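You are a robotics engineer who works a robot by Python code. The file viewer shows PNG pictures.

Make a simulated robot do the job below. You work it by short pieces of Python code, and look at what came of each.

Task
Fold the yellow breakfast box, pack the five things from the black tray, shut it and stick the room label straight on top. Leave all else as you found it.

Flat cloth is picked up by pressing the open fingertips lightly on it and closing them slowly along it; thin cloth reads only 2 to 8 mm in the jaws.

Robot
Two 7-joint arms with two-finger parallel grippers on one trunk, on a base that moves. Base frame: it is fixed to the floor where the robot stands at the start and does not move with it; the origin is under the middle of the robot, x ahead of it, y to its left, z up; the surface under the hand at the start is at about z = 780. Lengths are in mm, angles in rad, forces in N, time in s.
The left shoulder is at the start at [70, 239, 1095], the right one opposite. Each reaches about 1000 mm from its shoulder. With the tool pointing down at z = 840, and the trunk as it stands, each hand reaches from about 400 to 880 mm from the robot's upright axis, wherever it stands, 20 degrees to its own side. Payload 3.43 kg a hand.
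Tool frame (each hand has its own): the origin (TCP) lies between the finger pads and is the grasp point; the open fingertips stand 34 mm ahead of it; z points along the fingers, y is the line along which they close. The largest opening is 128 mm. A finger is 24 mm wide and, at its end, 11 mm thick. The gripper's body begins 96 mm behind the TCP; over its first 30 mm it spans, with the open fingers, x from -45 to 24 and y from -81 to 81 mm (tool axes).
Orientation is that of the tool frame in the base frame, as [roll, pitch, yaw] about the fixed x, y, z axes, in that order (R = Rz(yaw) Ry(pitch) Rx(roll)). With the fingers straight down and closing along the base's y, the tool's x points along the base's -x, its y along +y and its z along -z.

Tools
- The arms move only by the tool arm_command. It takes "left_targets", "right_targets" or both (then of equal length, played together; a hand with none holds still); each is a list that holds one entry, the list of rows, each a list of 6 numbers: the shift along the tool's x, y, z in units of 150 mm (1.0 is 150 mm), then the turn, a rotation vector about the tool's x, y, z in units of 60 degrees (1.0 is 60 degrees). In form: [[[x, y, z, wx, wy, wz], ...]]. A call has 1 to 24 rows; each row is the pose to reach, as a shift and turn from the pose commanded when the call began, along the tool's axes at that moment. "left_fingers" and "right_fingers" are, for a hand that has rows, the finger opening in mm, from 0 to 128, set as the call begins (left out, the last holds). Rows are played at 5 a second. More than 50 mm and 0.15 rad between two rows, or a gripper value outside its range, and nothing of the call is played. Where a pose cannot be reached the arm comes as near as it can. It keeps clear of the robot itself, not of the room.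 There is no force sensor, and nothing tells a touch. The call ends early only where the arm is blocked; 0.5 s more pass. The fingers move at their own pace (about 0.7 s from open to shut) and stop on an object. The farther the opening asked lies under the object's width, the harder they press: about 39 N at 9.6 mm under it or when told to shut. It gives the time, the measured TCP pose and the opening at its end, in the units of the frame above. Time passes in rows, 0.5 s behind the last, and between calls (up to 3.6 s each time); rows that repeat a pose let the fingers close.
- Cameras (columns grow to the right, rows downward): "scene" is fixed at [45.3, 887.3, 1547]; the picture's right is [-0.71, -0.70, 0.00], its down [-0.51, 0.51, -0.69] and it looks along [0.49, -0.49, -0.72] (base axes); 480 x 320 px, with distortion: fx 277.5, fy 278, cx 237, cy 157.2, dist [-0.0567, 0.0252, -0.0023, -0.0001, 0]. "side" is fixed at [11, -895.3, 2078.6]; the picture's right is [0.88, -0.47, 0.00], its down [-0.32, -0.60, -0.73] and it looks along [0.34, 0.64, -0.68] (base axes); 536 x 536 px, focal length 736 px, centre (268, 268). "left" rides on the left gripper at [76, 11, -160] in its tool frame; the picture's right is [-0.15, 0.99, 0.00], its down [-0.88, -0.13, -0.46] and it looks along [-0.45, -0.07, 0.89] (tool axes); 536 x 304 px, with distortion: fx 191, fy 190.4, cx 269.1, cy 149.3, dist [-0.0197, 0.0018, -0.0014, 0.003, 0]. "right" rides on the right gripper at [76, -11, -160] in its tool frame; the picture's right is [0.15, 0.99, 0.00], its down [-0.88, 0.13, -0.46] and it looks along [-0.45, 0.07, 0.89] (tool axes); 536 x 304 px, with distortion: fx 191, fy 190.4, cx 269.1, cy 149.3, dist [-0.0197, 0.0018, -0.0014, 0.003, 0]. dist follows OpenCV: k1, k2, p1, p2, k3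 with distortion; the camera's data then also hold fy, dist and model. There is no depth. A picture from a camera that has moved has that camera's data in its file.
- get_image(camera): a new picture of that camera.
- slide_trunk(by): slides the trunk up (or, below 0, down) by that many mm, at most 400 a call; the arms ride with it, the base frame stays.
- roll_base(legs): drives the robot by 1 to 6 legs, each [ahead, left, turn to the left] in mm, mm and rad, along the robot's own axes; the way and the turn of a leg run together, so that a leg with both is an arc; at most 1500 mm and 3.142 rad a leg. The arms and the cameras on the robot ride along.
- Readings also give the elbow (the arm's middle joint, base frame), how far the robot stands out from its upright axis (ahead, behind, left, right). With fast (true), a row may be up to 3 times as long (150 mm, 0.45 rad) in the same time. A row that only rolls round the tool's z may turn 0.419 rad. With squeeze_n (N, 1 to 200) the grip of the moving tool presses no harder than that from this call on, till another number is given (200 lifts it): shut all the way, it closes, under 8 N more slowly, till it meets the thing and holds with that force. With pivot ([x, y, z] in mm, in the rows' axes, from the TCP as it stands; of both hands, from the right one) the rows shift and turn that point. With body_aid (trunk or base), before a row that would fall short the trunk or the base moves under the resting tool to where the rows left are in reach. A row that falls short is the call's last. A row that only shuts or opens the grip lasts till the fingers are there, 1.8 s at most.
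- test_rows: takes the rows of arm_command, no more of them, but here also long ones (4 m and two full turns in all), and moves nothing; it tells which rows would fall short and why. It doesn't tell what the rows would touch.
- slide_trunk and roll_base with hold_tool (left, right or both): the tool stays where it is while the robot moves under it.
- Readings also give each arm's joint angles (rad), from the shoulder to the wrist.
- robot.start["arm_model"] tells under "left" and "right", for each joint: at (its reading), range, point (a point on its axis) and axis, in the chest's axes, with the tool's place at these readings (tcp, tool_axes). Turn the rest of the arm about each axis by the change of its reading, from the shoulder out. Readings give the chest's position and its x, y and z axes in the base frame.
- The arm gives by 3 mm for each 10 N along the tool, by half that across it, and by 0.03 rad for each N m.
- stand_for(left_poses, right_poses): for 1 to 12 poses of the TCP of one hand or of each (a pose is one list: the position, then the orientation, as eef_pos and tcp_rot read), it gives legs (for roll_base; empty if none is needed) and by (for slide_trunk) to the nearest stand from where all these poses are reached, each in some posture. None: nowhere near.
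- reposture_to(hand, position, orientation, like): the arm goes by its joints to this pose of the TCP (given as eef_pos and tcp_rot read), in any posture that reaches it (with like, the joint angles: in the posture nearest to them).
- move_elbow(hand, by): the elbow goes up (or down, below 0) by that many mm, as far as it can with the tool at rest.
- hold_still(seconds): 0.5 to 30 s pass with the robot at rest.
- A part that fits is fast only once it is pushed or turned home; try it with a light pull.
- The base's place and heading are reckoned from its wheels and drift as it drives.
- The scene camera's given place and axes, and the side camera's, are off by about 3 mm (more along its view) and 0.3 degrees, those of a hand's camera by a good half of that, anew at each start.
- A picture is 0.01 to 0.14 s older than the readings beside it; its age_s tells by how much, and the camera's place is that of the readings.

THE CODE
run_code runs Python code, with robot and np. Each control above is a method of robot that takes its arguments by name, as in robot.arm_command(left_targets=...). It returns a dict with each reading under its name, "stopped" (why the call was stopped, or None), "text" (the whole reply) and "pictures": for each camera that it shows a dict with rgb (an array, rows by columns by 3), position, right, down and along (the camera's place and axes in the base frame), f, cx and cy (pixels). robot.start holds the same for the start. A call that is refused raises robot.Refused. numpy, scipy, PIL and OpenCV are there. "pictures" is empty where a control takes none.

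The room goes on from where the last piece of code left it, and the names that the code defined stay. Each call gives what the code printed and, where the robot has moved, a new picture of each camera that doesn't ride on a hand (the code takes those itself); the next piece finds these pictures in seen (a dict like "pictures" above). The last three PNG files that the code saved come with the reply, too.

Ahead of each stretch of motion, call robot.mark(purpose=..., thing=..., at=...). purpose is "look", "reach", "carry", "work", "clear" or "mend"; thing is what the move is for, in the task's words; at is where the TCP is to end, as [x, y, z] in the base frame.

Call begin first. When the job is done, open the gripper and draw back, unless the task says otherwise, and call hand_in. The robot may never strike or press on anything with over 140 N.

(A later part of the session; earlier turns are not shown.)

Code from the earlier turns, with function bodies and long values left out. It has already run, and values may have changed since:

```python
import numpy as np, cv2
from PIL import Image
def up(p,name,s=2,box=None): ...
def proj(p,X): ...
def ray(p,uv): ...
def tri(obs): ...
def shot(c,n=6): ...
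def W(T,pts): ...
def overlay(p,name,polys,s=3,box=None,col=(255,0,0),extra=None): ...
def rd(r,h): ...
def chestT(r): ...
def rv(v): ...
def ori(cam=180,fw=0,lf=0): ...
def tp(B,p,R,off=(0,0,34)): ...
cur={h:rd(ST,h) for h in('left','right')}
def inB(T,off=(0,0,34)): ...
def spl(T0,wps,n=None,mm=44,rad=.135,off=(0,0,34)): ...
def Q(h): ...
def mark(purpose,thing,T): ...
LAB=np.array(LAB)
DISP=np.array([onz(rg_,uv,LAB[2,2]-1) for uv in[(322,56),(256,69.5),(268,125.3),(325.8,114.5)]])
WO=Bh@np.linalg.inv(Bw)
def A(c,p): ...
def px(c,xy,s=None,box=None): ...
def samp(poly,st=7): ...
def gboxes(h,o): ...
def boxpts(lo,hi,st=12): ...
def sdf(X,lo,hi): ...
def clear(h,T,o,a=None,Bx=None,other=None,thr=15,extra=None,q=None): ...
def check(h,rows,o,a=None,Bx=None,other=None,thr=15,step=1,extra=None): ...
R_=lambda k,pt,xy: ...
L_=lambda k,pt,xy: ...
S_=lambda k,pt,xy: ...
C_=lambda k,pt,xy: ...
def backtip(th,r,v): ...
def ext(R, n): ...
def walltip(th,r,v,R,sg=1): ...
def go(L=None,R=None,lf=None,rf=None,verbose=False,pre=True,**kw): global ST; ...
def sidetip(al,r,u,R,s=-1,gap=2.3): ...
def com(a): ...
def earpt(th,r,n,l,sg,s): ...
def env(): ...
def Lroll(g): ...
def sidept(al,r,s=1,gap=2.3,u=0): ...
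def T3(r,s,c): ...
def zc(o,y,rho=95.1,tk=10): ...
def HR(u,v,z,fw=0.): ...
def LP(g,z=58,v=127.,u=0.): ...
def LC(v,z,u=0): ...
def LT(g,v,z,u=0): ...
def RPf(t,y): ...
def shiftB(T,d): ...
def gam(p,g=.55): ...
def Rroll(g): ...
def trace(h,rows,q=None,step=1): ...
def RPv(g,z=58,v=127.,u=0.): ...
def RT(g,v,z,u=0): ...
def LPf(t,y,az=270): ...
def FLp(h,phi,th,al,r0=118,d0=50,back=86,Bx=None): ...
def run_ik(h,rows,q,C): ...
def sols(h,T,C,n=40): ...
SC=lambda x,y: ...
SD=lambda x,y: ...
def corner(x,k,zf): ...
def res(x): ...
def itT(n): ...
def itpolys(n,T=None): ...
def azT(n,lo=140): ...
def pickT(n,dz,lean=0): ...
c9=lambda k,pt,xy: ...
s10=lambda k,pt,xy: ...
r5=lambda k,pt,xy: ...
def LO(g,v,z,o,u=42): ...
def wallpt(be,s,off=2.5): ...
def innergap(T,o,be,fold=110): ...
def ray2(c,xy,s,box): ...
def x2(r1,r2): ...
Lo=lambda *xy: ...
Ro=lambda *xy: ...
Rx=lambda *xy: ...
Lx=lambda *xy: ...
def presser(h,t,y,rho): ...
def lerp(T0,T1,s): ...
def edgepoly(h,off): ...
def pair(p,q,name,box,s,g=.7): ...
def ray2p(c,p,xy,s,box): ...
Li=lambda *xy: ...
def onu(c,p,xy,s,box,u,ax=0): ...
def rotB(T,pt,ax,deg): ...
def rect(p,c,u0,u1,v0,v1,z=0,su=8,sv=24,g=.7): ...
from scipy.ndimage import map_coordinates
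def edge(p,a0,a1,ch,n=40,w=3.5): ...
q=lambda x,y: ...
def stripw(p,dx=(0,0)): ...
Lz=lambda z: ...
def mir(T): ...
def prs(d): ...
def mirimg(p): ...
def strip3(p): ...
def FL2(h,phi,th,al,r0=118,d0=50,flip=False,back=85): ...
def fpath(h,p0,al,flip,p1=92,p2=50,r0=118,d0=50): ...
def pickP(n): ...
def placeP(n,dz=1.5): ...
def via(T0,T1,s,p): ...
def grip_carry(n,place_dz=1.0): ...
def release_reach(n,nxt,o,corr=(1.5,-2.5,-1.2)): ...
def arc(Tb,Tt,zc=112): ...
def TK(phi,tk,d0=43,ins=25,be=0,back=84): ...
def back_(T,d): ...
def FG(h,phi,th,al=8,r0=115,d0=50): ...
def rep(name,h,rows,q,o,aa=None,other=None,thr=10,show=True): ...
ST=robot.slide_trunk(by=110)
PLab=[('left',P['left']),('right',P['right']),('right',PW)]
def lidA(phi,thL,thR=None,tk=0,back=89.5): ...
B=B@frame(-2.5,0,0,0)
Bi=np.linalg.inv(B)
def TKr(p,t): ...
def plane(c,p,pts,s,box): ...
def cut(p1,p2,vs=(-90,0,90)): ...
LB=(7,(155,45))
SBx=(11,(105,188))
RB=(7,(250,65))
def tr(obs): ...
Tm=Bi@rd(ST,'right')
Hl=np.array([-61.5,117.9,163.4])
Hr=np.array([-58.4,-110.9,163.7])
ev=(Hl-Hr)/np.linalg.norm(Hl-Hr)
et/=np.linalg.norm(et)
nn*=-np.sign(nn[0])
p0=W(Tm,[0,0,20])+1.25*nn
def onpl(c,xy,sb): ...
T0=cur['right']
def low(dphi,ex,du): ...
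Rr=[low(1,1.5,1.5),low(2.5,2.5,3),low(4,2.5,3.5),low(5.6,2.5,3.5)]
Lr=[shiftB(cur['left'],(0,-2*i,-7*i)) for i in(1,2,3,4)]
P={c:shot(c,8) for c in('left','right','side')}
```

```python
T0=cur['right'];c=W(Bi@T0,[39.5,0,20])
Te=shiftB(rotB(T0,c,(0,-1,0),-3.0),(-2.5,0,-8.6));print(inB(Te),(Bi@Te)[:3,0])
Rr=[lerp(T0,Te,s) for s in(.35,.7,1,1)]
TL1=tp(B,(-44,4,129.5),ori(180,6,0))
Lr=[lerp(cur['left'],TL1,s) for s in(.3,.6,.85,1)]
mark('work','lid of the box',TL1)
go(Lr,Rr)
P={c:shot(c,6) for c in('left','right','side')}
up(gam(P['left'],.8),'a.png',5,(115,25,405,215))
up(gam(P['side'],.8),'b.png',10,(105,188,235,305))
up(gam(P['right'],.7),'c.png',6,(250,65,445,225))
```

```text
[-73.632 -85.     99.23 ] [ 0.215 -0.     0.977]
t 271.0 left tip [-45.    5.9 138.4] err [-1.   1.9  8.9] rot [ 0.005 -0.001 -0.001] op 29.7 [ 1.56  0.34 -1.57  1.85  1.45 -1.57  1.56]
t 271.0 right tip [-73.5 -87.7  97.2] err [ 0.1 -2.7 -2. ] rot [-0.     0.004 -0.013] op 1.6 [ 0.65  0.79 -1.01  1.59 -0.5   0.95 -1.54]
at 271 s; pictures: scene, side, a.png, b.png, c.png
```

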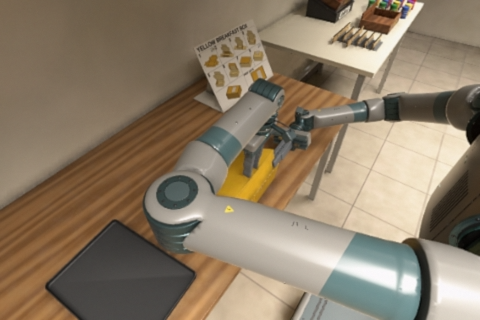

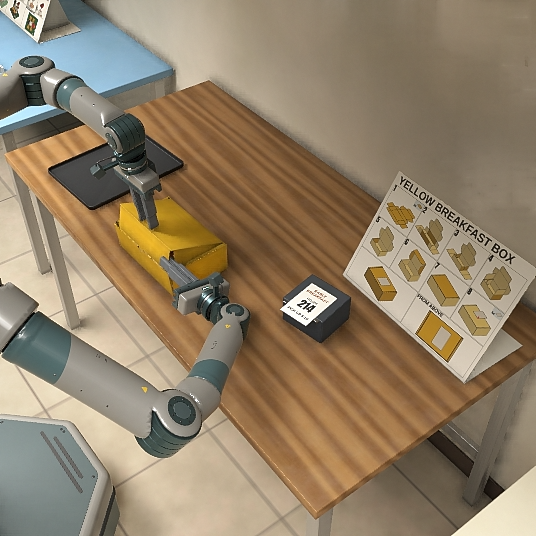

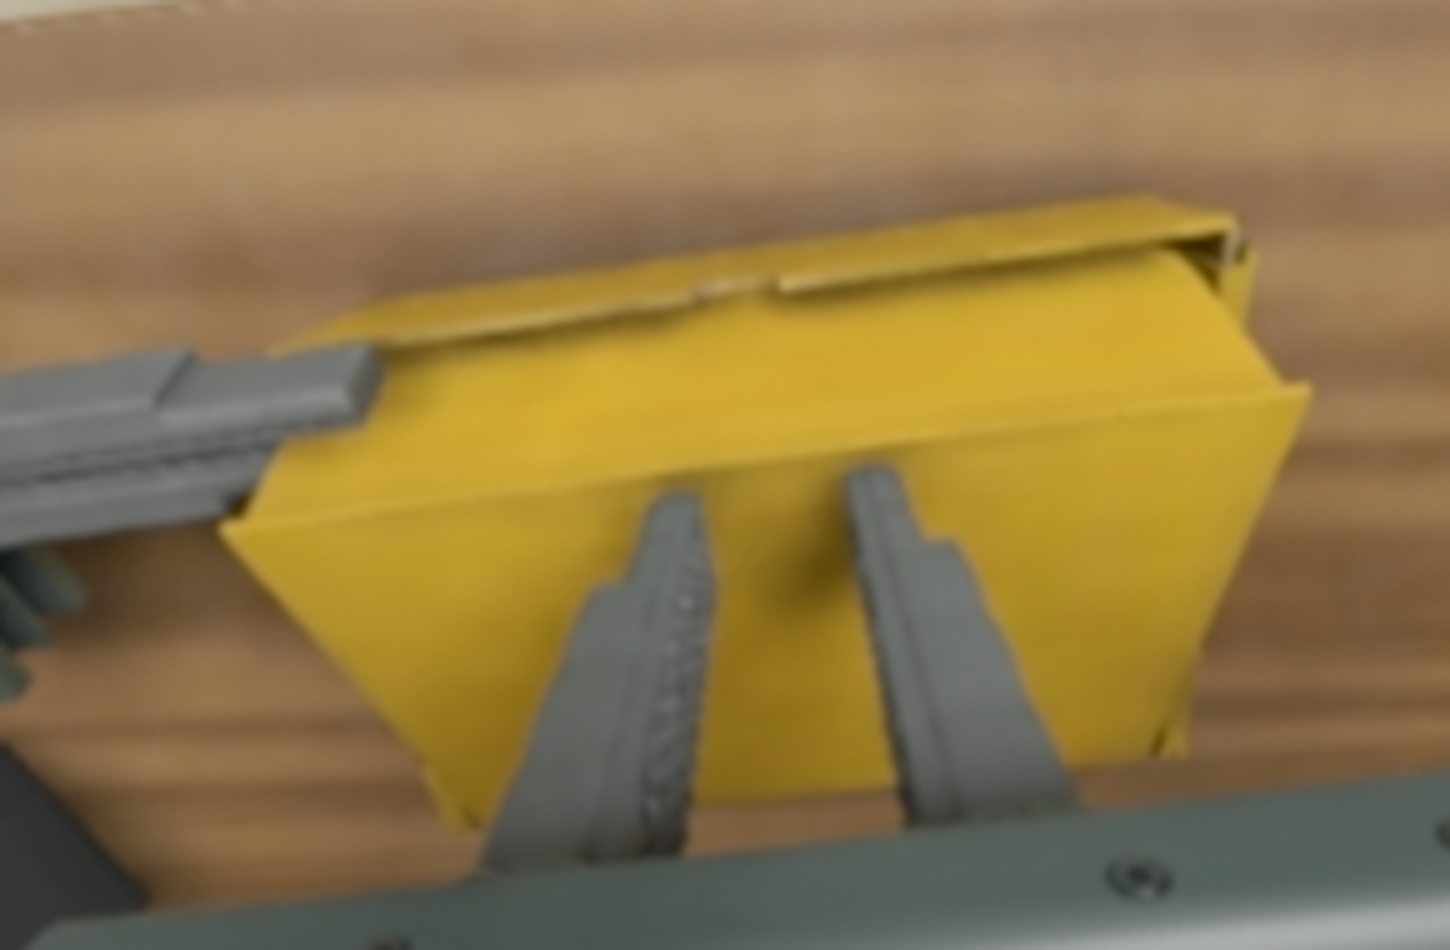

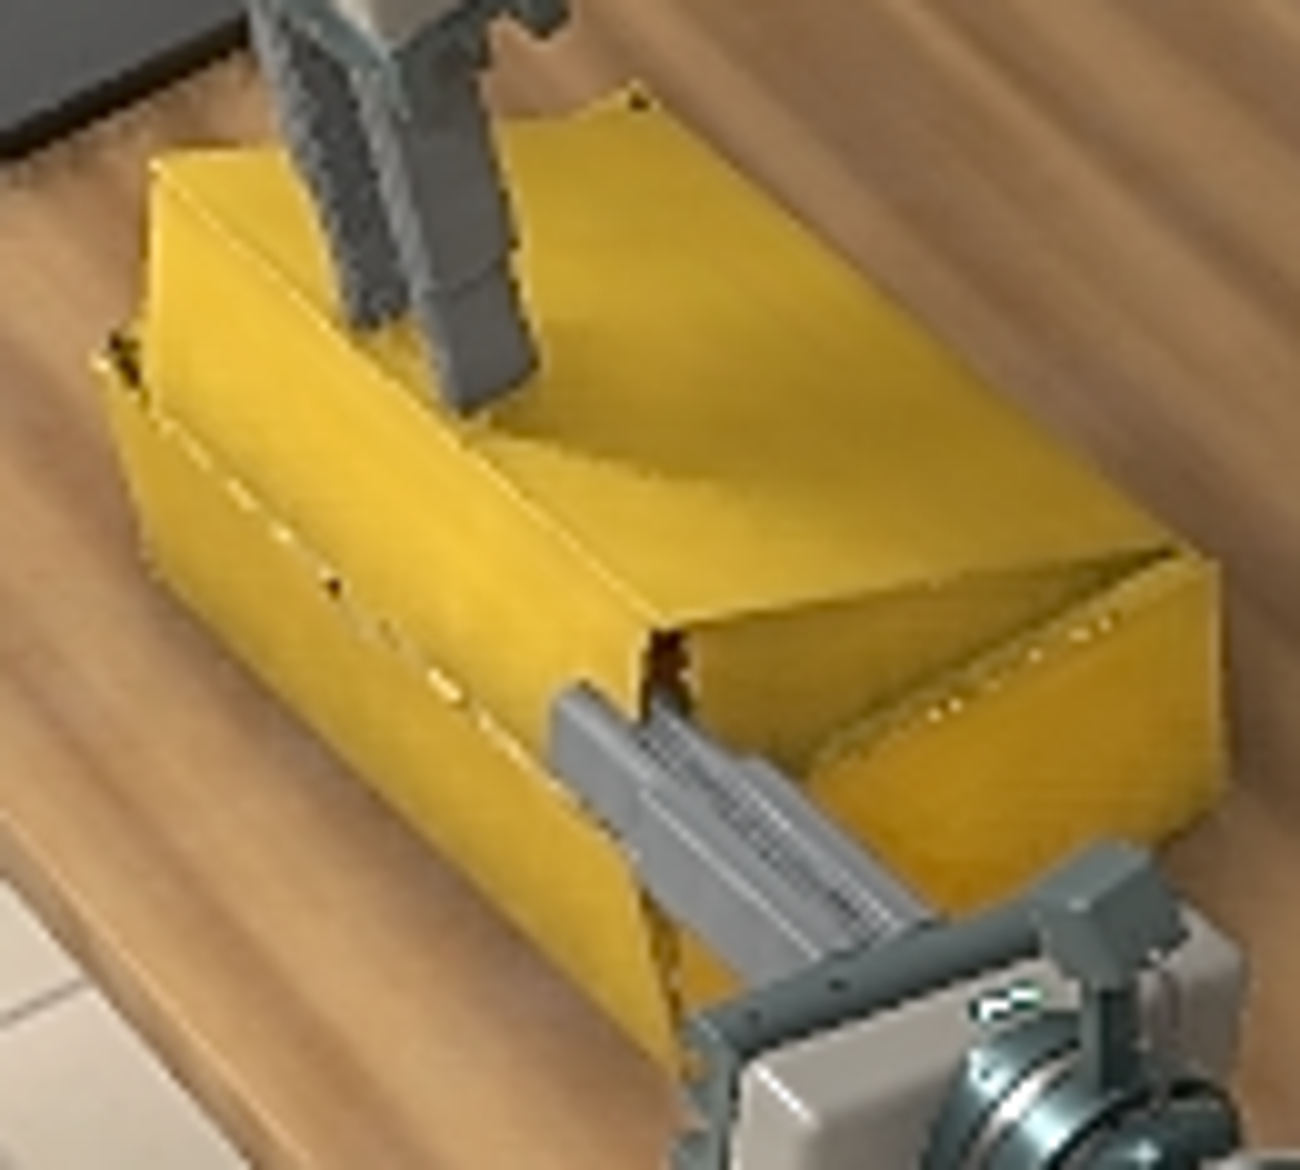

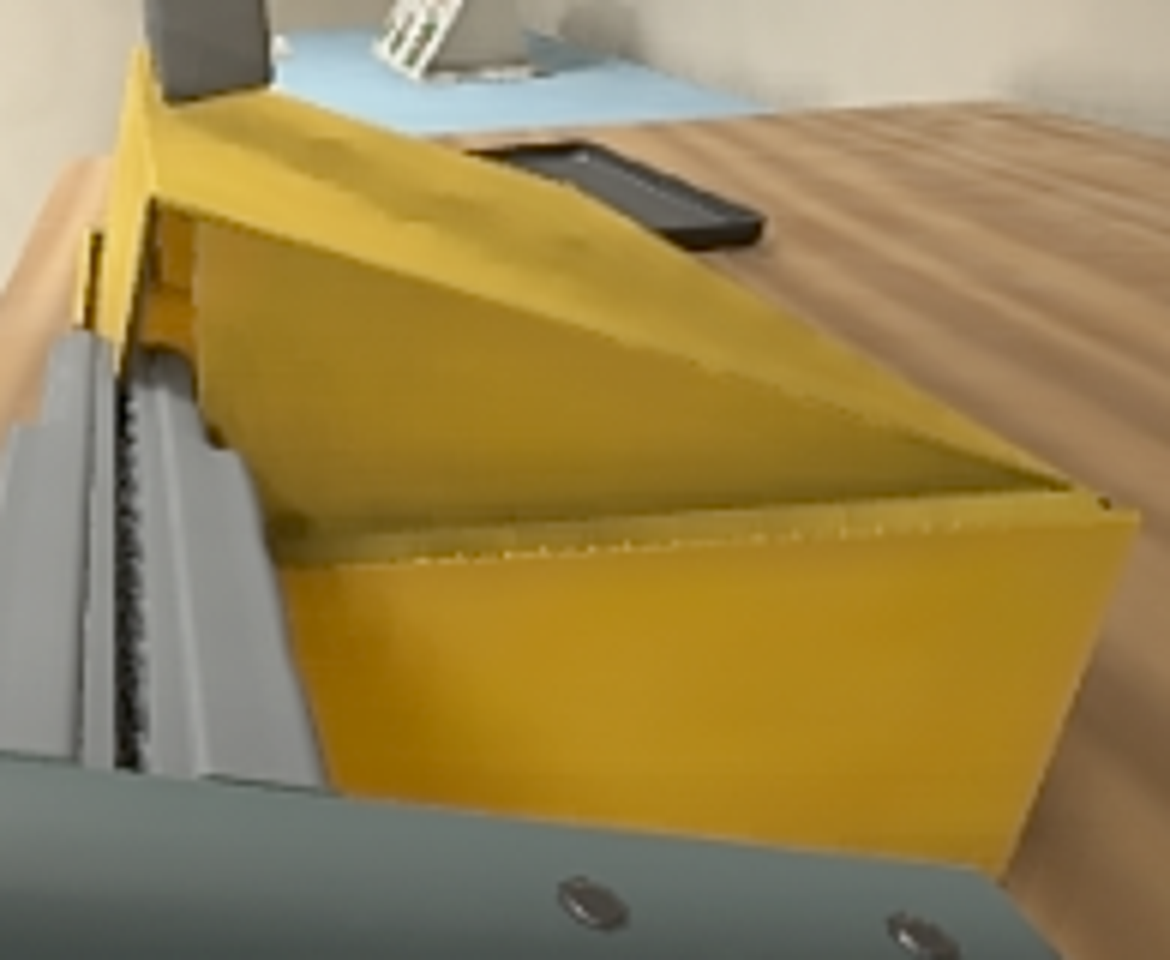

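```python
print(W(Bi,W(WO,LAB)).round(1),W(Bi,W(WO,DISP)).round(1))
Lb=W(WO,LAB)
ims=[]
for c,p_ in PLab+[('side',P['side'])]:
    pa=A(c,p_);uv=proj(pa,Lb);cx,cy=uv.mean(0);box=(int(cx-60),int(cy-55),int(cx+60),int(cy+55))
    ims.append(overlay(A(c,p_),None,[Lb],4,box));print(c,box,W(Bi,pa['position']).round())
I=Image.new('RGB',(1440,880))
for i,im in enumerate(ims): I.paste(im,(480*(i%3),440*(i//3)))
I.save('a.png')
up(P['side'],'b.png',7,(335,165,536,390))
```

```text
[[  42.9 -377.3   70.9]
 [  52.5 -454.3   71.5]
 [ 167.6 -439.9   73.1]
 [ 158.5 -362.3   72.1]] [[  74.2 -352.5   72.1]
 [  86.6 -470.1   72.1]
 [ 194.6 -457.3   72.1]
 [ 181.2 -340.4   72.1]]
left (-2, 130, 117, 240) [-117.   13.  300.]
right (44, 91, 164, 201) [ -30. -281.  417.]
right (11, 130, 131, 240) [ -31. -280.  308.]
right (399, 22, 519, 132) [  85. -105.  384.]
right (391, 34, 511, 144) [-119. -105.  307.]
side (248, 248, 368, 358) [ -741. -1239.  1296.]
at 271 s; pictures: a.png, b.png
```

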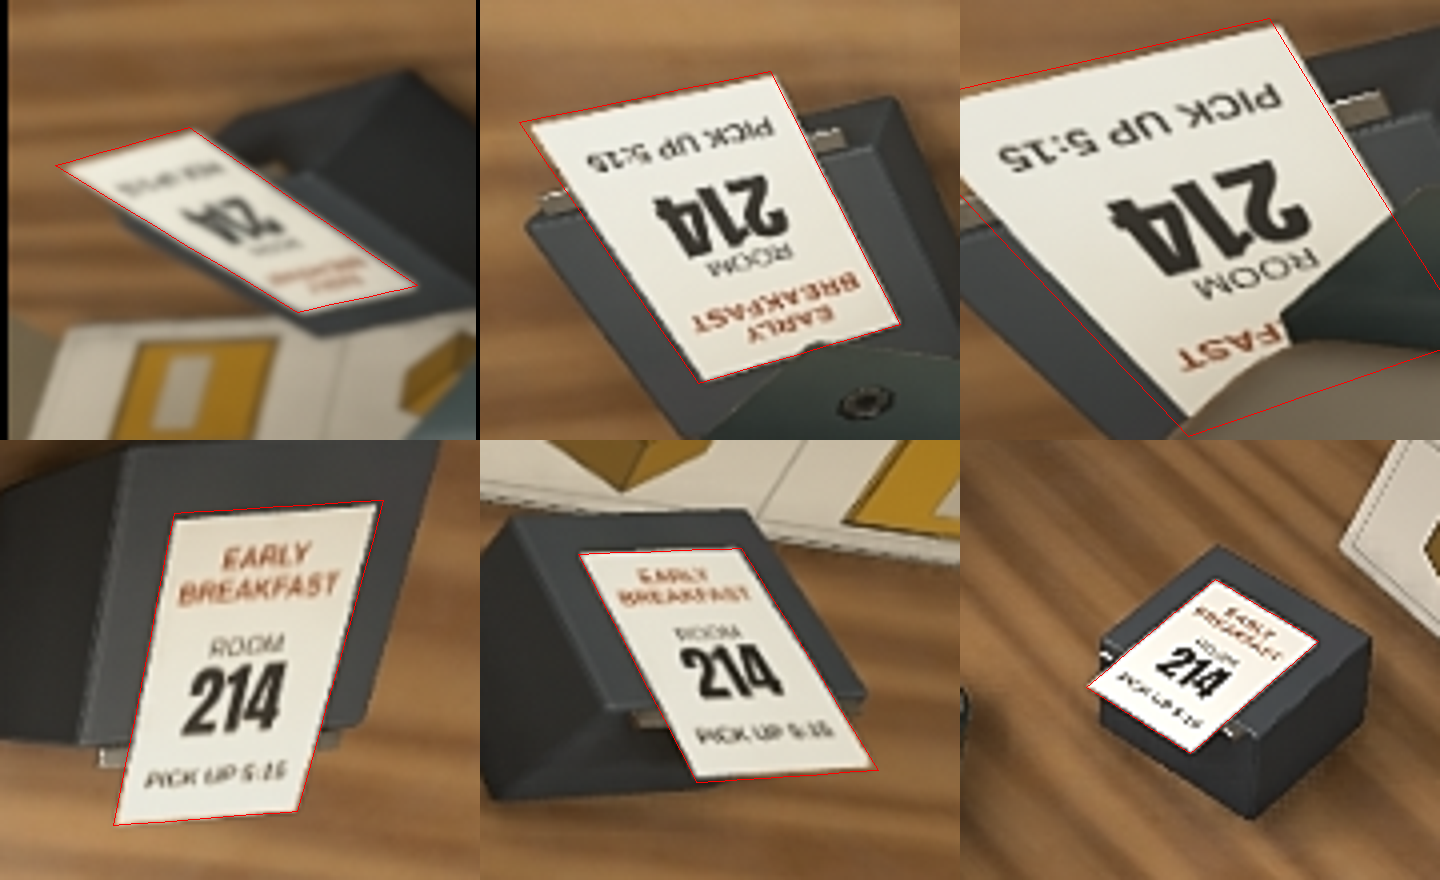

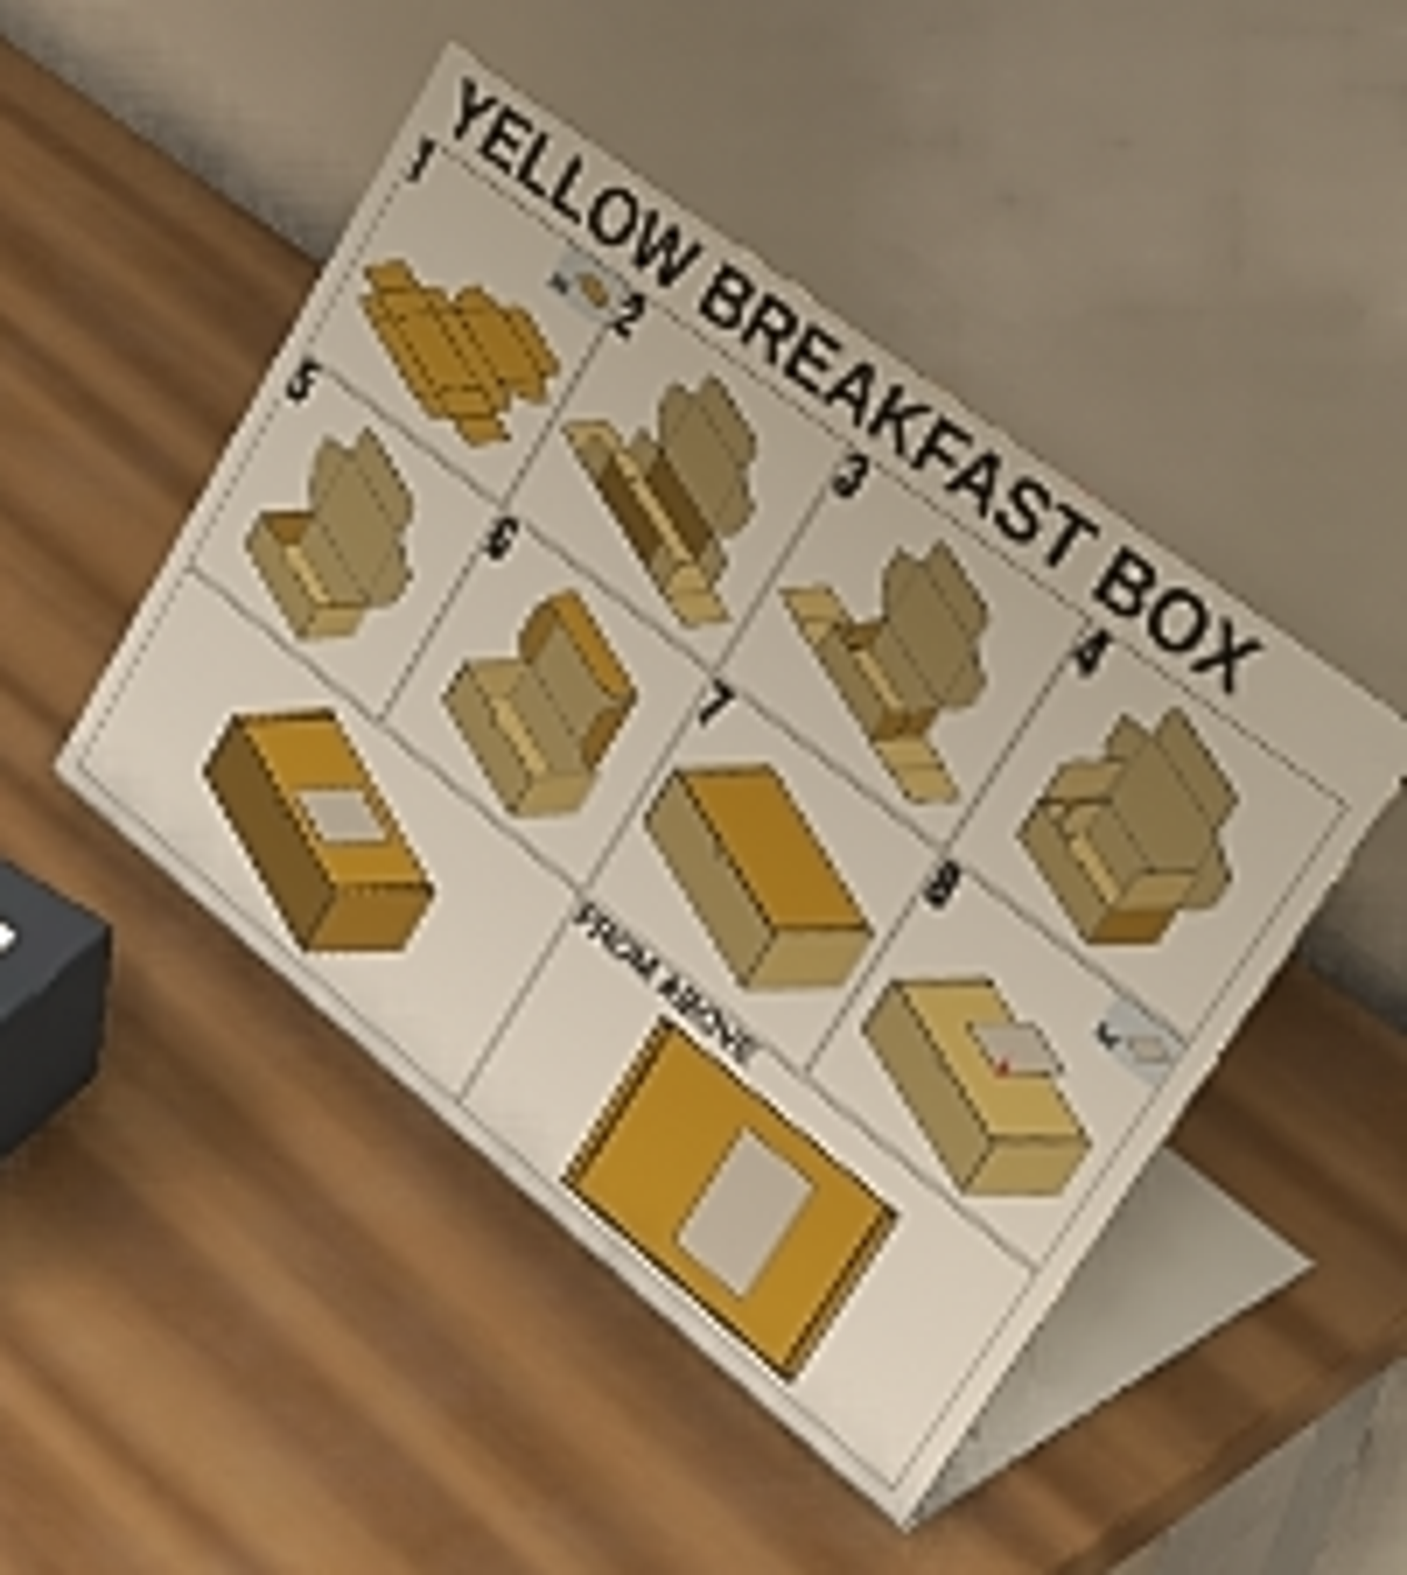

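```python
ps=shot('side',16)
src=np.float32([px('side',xy,7,(335,165)) for xy in[(668,1020),(897,1215),(792,1380),(563,1185)]])
dst=np.float32([[60,60],[60+255*4,60],[60+255*4,60+169*4],[60,60+169*4]])
Hm=cv2.getPerspectiveTransform(src,dst)
im=cv2.warpPerspective(ps['rgb'],Hm,(255*4+120,169*4+120),flags=cv2.INTER_CUBIC);Image.fromarray(im).save('a.png')
# label corners: fit by edges in the hand pictures
def corners(c,p_,L):
    pa=A(c,p_);uv=proj(pa,L);lines=[]
    for i in range(4):
        a0,a1=uv[i],uv[(i+1)%4];t=(a1-a0)/np.linalg.norm(a1-a0);nr=np.array([-t[1],t[0]]);pts=[]
        im=p_['rgb'][...,2].astype(float)
        for s0 in np.linspace(.12,.88,9):
            s=np.linspace(-3.5,3.5,57);X=a0+(s0+np.linspace(-.04,.04,5))[:,None,None]*(a1-a0)+s[None,:,None]*nr
            pr=map_coordinates(im,[X[...,1],X[...,0]],order=3,mode='nearest').mean(0);g=np.abs(np.gradient(pr));k=np.argmax(g);m=np.abs(s-s[k])<1.3
            pts.append(a0+s0*(a1-a0)+nr*(s[m]*g[m]).sum()/g[m].sum())
        D=ray(pa,np.array(pts));lines.append(np.linalg.svd(D)[2][-1])
    out=[]
    for i in range(4):
        d=np.cross(lines[i-1],lines[i]);d*=np.sign(d@pa['along']);out.append(proj(pa,pa['position']+300*d))
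    return np.array(out)
V=[PLab[0],PLab[1],PLab[3],PLab[4]]
UV=[corners(c,p_,Lb) for c,p_ in V]
LC=[]
for i in range(4):
    X,r=tri([(A(c,p_),uv[i]) for (c,p_),uv in zip(V,UV)]);LC.append(X);print(W(Bi,X).round(1),r)
LC=np.array(LC);print([np.linalg.norm(LC[i]-LC[i-1]).round(1) for i in range(4)])
```

```text
[  44.2 -376.1   72.6] [array([-1.2,  0.1]), array([-0.1, -0. ]), array([-0.4, -0.4]), array([-0.4, -0. ])]
[  53.3 -451.4   73.3] [array([-0.3, -0. ]), array([-0.1, -0.2]), array([-0.1, -0.2]), array([ 0.1, -0.1])]
[ 166.2 -436.3   74.7] [array([-0.7, -0.4]), array([ 0.6, -0.1]), array([ 0.2, -0.8]), array([ 0.3, -0.2])]
[ 157.4 -361.2   73.8] [array([-1.4, -0.4]), array([0.6, 0.3]), array([-0.4, -0.9]), array([-0.1, -0. ])]
[np.float64(114.2), np.float64(75.9), np.float64(113.9), np.float64(75.7)]
at 271 s; pictures: a.png
```

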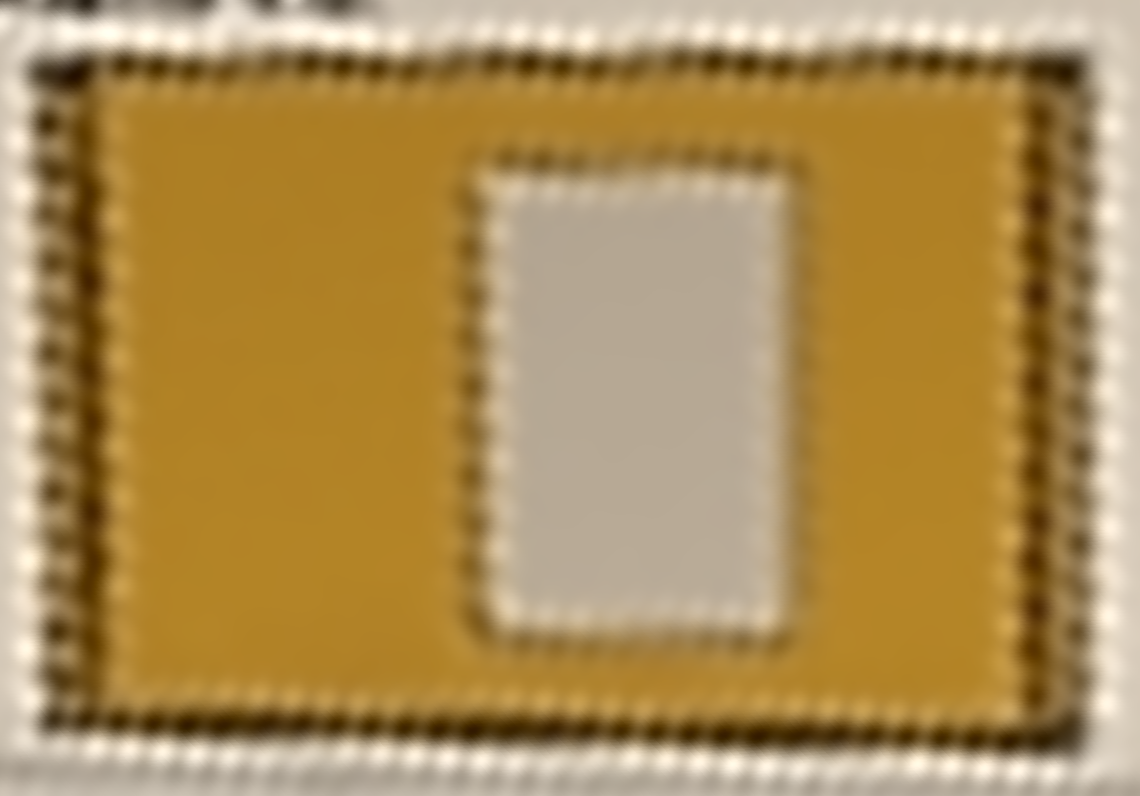

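```python
LCb=W(Bi,LC);ne=(LCb[0]+LCb[1])/2;fe=(LCb[2]+LCb[3])/2;azl=np.degrees(np.arctan2(*(fe-ne)[[1,0]]));print(ne,azl)
def HZ(az,g,side):
    z=np.array([np.cos(np.radians(g)),0,-np.sin(np.radians(g))]);x=np.array([0,side,0.]);return rv([0,0,az])@np.c_[x,np.cross(z,x),z]
C2=chestT(ST)
X,r=tri([(A('right',PLab[3][1]),px('right',(98,767-440),4,(399,22))),(A('right',PLab[4][1]),px('right',(636-480,726-440),4,(391,34))),(A('right',PLab[1][1]),px('right',(842-480,128),4,(44,91)))]);el=(fe-ne)/np.linalg.norm(fe-ne)
print('bar',W(Bi,X).round(1),(W(Bi,X)-ne)@el,r)
Tout=back_(shiftB(cur['right'],(-3,0,1)),48)
for side in(1,-1):
    G=tp(B,ne+15*el,HZ(azl,7,side));Gp=back_(G,45)
    PLc=tp(B,(-40,-14,103),HZ(1,12,side))
    for nm,mid in(('plain',via(Tout,Gp,.5,(-45,-290,125))),('steep',tp(B,(-45,-290,120),rv([-15,15,0])@(Bi@lerp(Tout,Gp,.5))[:3,:3]))):
        rows=spl(Tout,[mid,Gp,G],rad=.14)
        q1=rep('side%d %s'%(side,nm),'right',[Tout]+rows,Q('right'),26,lidA(0,88,88,88),thr=8)
        rows=spl(G,[shiftB(G,(-10,0,35)),via(G,PLc,.5,(-10,-220,140)),shiftB(PLc,(0,0,25)),PLc],rad=.14)
        rep('   carry','right',rows,q1,0)
```

```text
[  48.742 -413.763   72.97 ] 7.56561754914392
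bar [  66.7 -360.1   73. ] 24.829489769089754 [array([-0.6, -0.2]), array([ 0.7, -0.1]), array([0., 0.])]
side1 plain right 17 w0.1 m0.16 q4 1.54..2.08 q6 0.12..1.06 [ 0.    0.64 -0.07  1.85 -2.64  0.31 -1.42] elbow [-536. -487.   70.]
     0 [ -77. -133.  100.] f+/oR:6 f+/bR:7
   carry right 12 w99.5 m0.00 q4 1.96..2.37 q6 0.43..0.95 [-0.37 -0.4  -0.14  2.23 -2.86  0.62 -2.41] elbow [-661.  -54.   38.]
side1 steep right 18 w0.1 m0.11 q4 1.54..2.15 q6 0.30..1.06 [ 0.    0.64 -0.07  1.85 -2.64  0.31 -1.43] elbow [-536. -487.   69.]
     0 [ -77. -133.  100.] f+/oR:6 f+/bR:7
   carry right 12 w99.5 m0.00 q4 1.96..2.37 q6 0.43..0.95 [-0.37 -0.4  -0.14  2.23 -2.86  0.62 -2.41] elbow [-661.  -54.   38.]
side-1 plain right 16 w0.0 m0.56 q4 1.54..1.95 q6 0.08..1.06 [-0.    0.58 -0.01  1.85  0.64 -0.35 -1.62] elbow [-536. -467.   56.]
     0 [ -77. -133.  100.] f+/oR:6 f+/bR:7
     4 [ -62. -227.  122.] wrist/table:4 body/table:7
     5 [ -57. -249.  124.] wrist/table:1 body/table:2
     6 [ -51. -270.  125.] body/table:-1
     7 [ -45. -290.  125.] body/table:-2
     8 [ -39. -312.  123.] body/table:-2
     9 [ -33. -336.  118.] body/table:-2
     10 [ -27. -360.  111.] body/table:-0
     11 [ -19. -383.  102.] body/table:2
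     12 [  -9. -401.   94.] body/table:6
   carry right 12 w0.1 m0.14 q4 1.96..2.37 q6 0.47..0.91 [-0.15 -0.22 -0.55  2.19 -0.71 -0.83 -1.24] elbow [-586. -118.    1.]
side-1 steep right 17 w0.0 m0.55 q4 1.54..1.96 q6 0.03..1.06 [ 0.01  0.68 -0.11  1.85  0.4  -0.29 -1.29] elbow [-535. -498.   78.]
     0 [ -77. -133.  100.] f+/oR:6 f+/bR:7
   carry right 12 w0.1 m0.14 q4 1.96..2.37 q6 0.39..0.94 [-0.13 -0.2  -0.57  2.19 -0.72 -0.86 -1.21] elbow [-581. -128.   -2.]
at 271 s; pictures: none, as the robot has not moved
```

```python
def LG(azl,g,side,yaw):
    "tool orientation for a label with heading azl, pitched g about its short axis; the tool is turned by yaw in the label's plane"
    z=np.array([np.cos(np.radians(yaw)),np.sin(np.radians(yaw)),0]);x=side*np.array([-z[1],z[0],0]);return rv([0,0,azl])@rv([0,g,0])@np.c_[x,np.cross(z,x),z]
for side in(1,-1):
  for yaw in(15,25,35):
    G=tp(B,ne+14*el,HZ(azl+yaw,7,side));Gp=back_(G,45)
    PLc=tp(B,(-41,-14,103),LG(1,12,side,yaw))
    mid=tp(B,(-50,-290,130),rv([-10,5,0])@(Bi@lerp(Tout,Gp,.5))[:3,:3])
    rows=spl(Tout,[mid,Gp,G],rad=.14)
    q1=rep('side%d yaw%d'%(side,yaw),'right',[Tout]+rows,Q('right'),26,lidA(0,88,88,88),thr=5)
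    rows=spl(G,[shiftB(G,(-10,0,35)),via(G,PLc,.5,(-10,-220,140)),shiftB(PLc,(0,0,25)),PLc],rad=.14)
    rep('   carry','right',rows,q1,0)
```

```text
side1 yaw15 right 17 w0.1 m0.20 q4 1.54..2.00 q6 0.12..1.06 [ 0.08  0.89 -0.26  1.69 -1.12  0.2  -2.73] elbow [-518. -561.  141.]
   carry right 12 w0.1 m0.07 q4 1.80..2.36 q6 0.06..1.68 [ 1.29  0.37 -2.17  2.26 -0.43 -1.68 -2.73] elbow [-175. -378.  283.]
side1 yaw25 right 17 w0.1 m0.15 q4 1.54..1.90 q6 0.39..1.06 [ 0.12  0.71  0.    1.55 -1.2   0.67 -2.81] elbow [-499. -514.   95.]
   carry right 12 w0.1 m0.01 q4 1.66..2.33 q6 0.33..0.95 [-0.12 -0.15 -0.25  2.26 -2.83  0.87 -1.92] elbow [-574. -156.   -8.]
side1 yaw35 right 16 w0.1 m0.08 q4 1.37..1.80 q6 0.66..1.06 [ 0.24  0.62  0.13  1.37 -1.24  1.04 -2.9 ] elbow [-455. -488.   85.]
   carry right 12 w0.0 m0.23 q4 1.49..2.28 q6 0.71..1.02 [-0.03  0.09 -0.3   2.22 -2.6   0.83 -1.82] elbow [-538. -259.  -14.]
side-1 yaw15 right 16 w0.0 m0.69 q4 1.54..1.82 q6 0.12..1.06 [ 0.22  1.06 -0.59  1.69  0.64  0.12 -1.2 ] elbow [-498. -600.  200.]
   carry right 12 w0.0 m0.15 q4 1.80..2.36 q6 0.04..0.94 [-0.07  0.01 -0.52  2.26 -0.26 -0.85 -1.33] elbow [-556. -217.  -15.]
side-1 yaw25 right 15 w0.0 m0.76 q4 1.54..1.76 q6 0.37..1.06 [ 0.47  1.14 -0.91  1.55  0.32  0.37 -0.8 ] elbow [-467. -615.  243.]
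   carry right 12 w0.0 m0.18 q4 1.66..2.33 q6 0.03..0.87 [ 0.08  0.29 -0.64  2.26 -0.1  -0.81 -1.11] elbow [-501. -336.    2.]
side-1 yaw35 right 14 w0.0 m0.81 q4 1.37..1.70 q6 0.63..1.06 [ 0.63  1.13 -1.06  1.37  0.09  0.63 -0.56] elbow [-439. -612.  253.]
   carry right 12 w0.0 m0.24 q4 1.49..2.28 q6 0.04..0.68 [ 0.28  0.55 -0.84  2.22 -0.04 -0.65 -0.84] elbow [-441. -439.   56.]
at 271 s; pictures: none, as the robot has not moved
```

```python
Ts=shiftB(cur['right'],(-1.5,0,1))
mark('clear','tuck flap of the lid',back_(Ts,48))
go([shiftB(cur['left'],(0,0,5.5))],[Ts])
Ts2=shiftB(Ts,(-2,0,.5))
go(None,[Ts2,back_(Ts2,14),back_(Ts2,46)],rf=8)
P={c:shot(c,4) for c in('left','right','side')}
up(gam(P['left'],.8),'a.png',5,(115,25,405,215))
up(gam(P['side'],.8),'b.png',9,(105,188,245,310))
up(gam(P['right'],.7),'c.png',6,(250,65,445,225))
```

```text
t 271.8 left tip [-45.    6.  139.4] err [-1.   2.   4.4] rot [-0.001 -0.006 -0.001] op 29.3 [ 1.56  0.34 -1.57  1.85  1.45 -1.57  1.56]
t 271.8 right tip [-72.6 -87.   99.5] err [ 2.5 -2.  -0.7] rot [-0.012  0.002 -0.015] op 1.6 [ 0.66  0.8  -1.02  1.6  -0.5   0.94 -1.53]
t 273.2 left tip [-45.7   4.7 136.4] err [-1.7  0.7  1.4] rot [-0.004 -0.003 -0.001] op 30.0 [ 1.55  0.35 -1.57  1.86  1.44 -1.57  1.56]
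t 273.2 right tip [ -77.1 -132.4  102.4] err [ 0.  -1.4  1.7] rot [-0.     0.001 -0.003] op 7.4 [ 0.65  0.86 -1.    1.55 -0.44  1.05 -1.58]
at 273 s; pictures: scene, side, a.png, b.png, c.png
```

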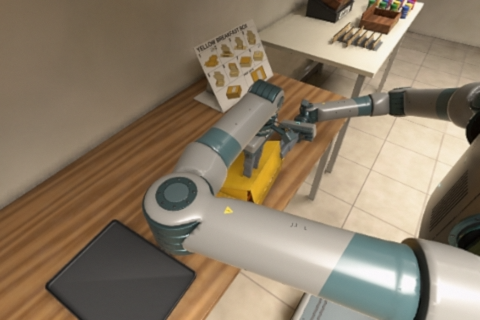

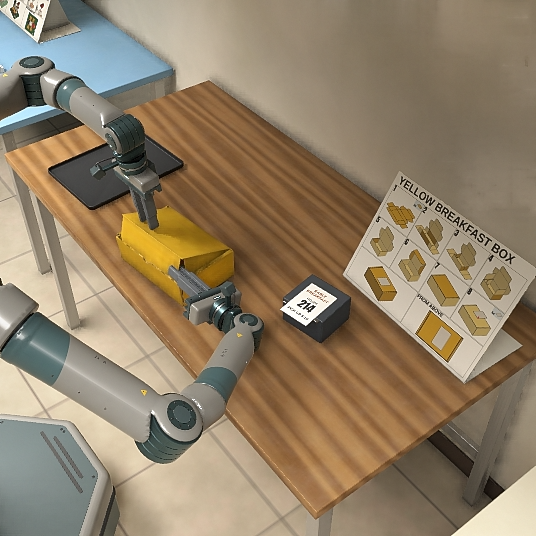

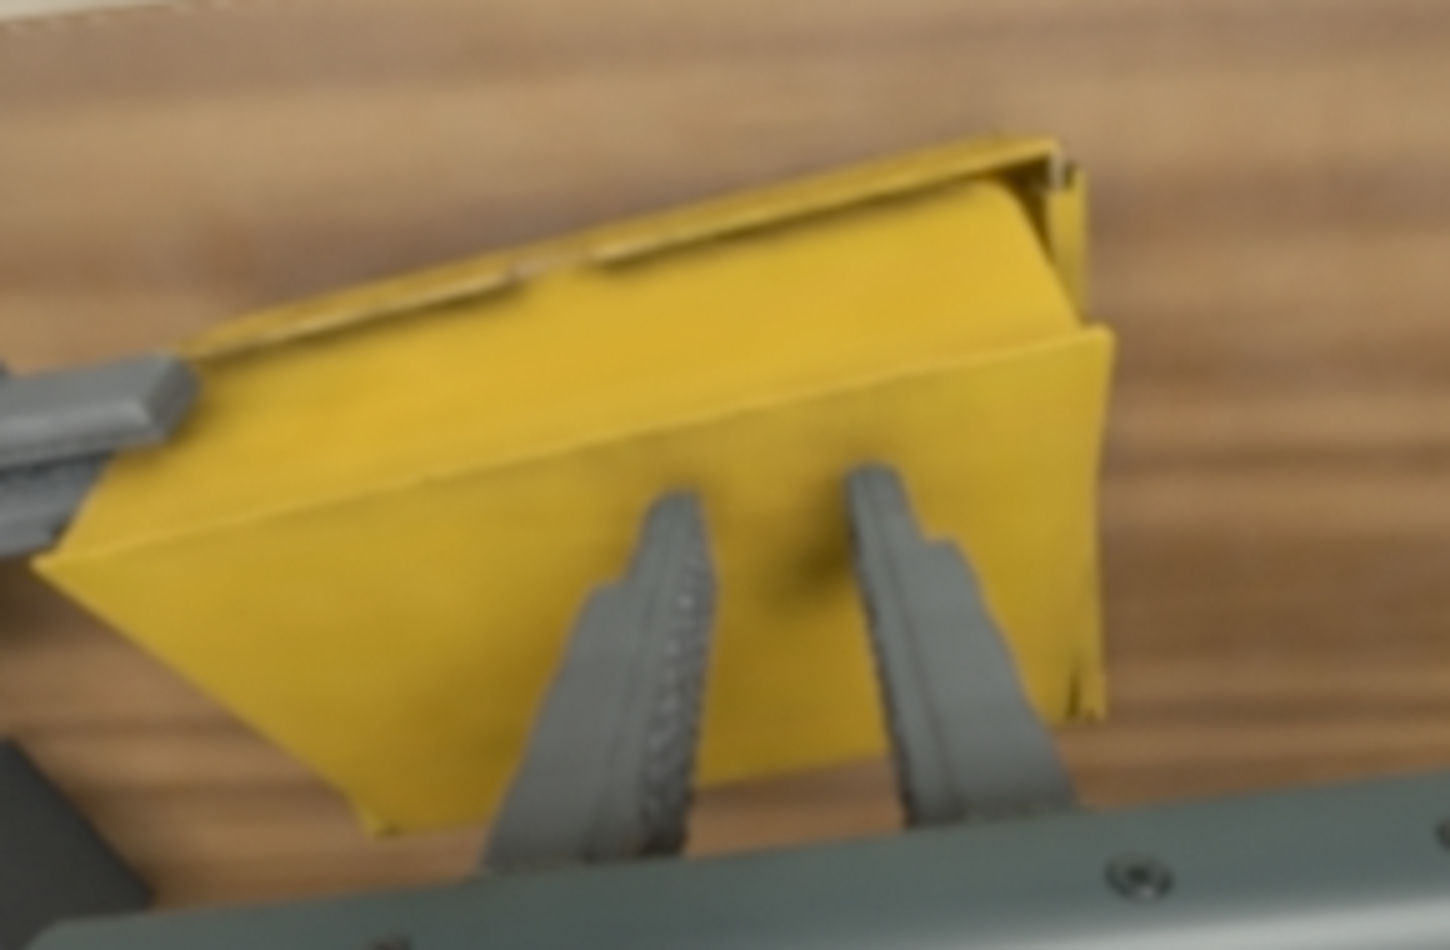

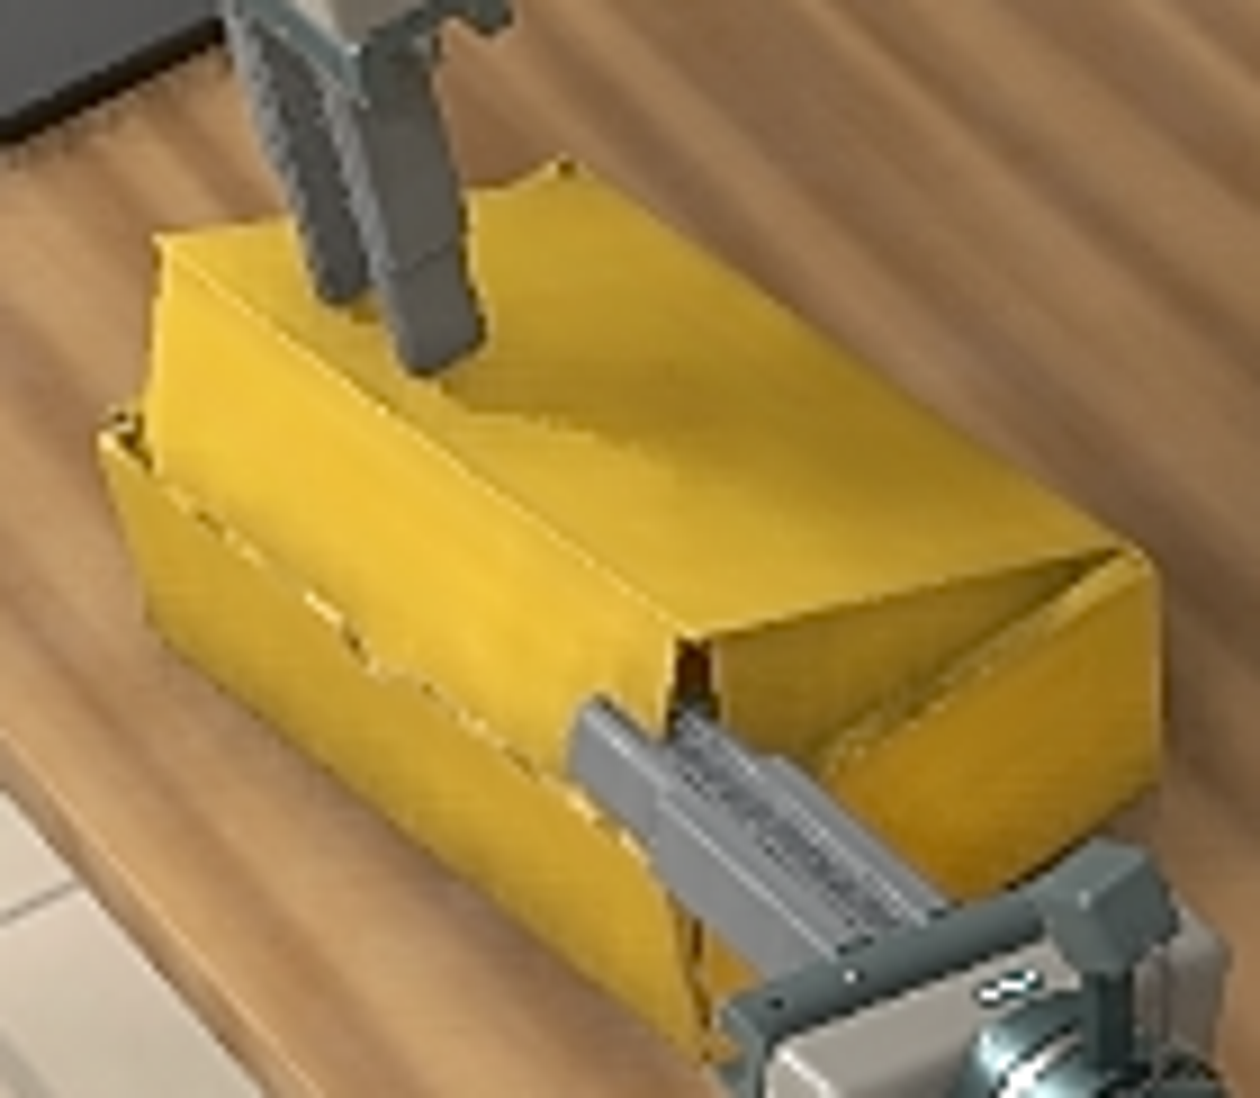

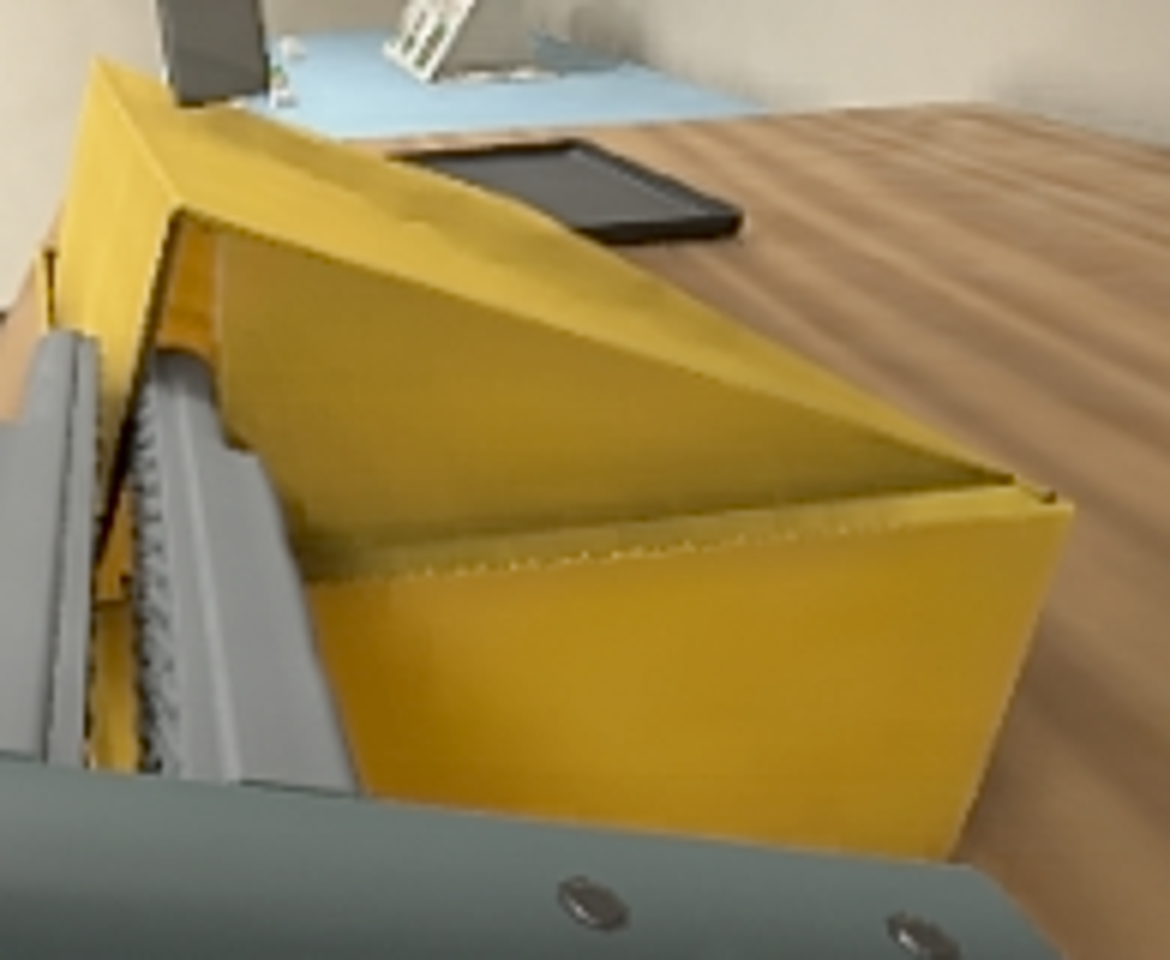

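```python
LB=(5,(115,25));SBx=(9,(105,188));RB=(6,(250,65))
def tr(obs): X,r=tri([(A(c,P[c]),px(c,xy,*sb)) for c,xy,sb in obs]);X=W(Bi,X);print(X.round(1),r);return X
FL_=tr([('left',(1113,332),LB),('side',(157,237),SBx),('right',(97,58),RB)])
FR_=tr([('left',(33,568),LB),('side',(685,640),SBx),('right',(178,203),RB)])
BL_=tr([('left',(1103,718),LB),('side',(565,158),SBx)])
BR_=tr([('left',(375,835),LB),('side',(1158,565),SBx),('right',(1072,505),RB)])
WL_=tr([('left',(1057,142),LB),('side',(100,437),SBx),('right',(45,245),RB)])
print(np.degrees(np.arctan2(FR_[0]-FL_[0],FL_[1]-FR_[1])),(FL_+FR_)/2,(BL_+BR_)/2)
Tt=np.linalg.inv(Bi@rd(ST,'right'))
print('FR in tool',W(Tt,FR_).round(1),'FL',W(Tt,FL_).round(1))
up(gam(shot('right',8),.6),'a.png',12,(250,90,320,190))
```

```text
[-80.7  74.6 142.1] [array([-1.5, -0.4]), array([-0.6, -0.5]), array([0.6, 0.2])]
[ -65.8 -155.3  142.3] [array([-0.8, -1.5]), array([ 0.3, -0.8]), array([0.4, 0.9])]
[68.8 98.7 77.9] [array([-0.3, -0.8]), array([ 0.2, -0.5])]
[  84.2 -156.7   79.9] [array([-0.2,  0.4]), array([-0.7, -0.3]), array([1. , 1.6])]
[-105.3   80.2   79.7] [array([-0.9,  0.2]), array([-0.4, -0.5]), array([0.1, 0.4])]
3.7241051560846565 [-73.246 -40.333 142.209] [ 76.495 -28.97   78.933]
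FR in tool [41.5  2.5 11.2] FL [ 37.8 -12.7 241. ]
at 273 s; pictures: a.png
```

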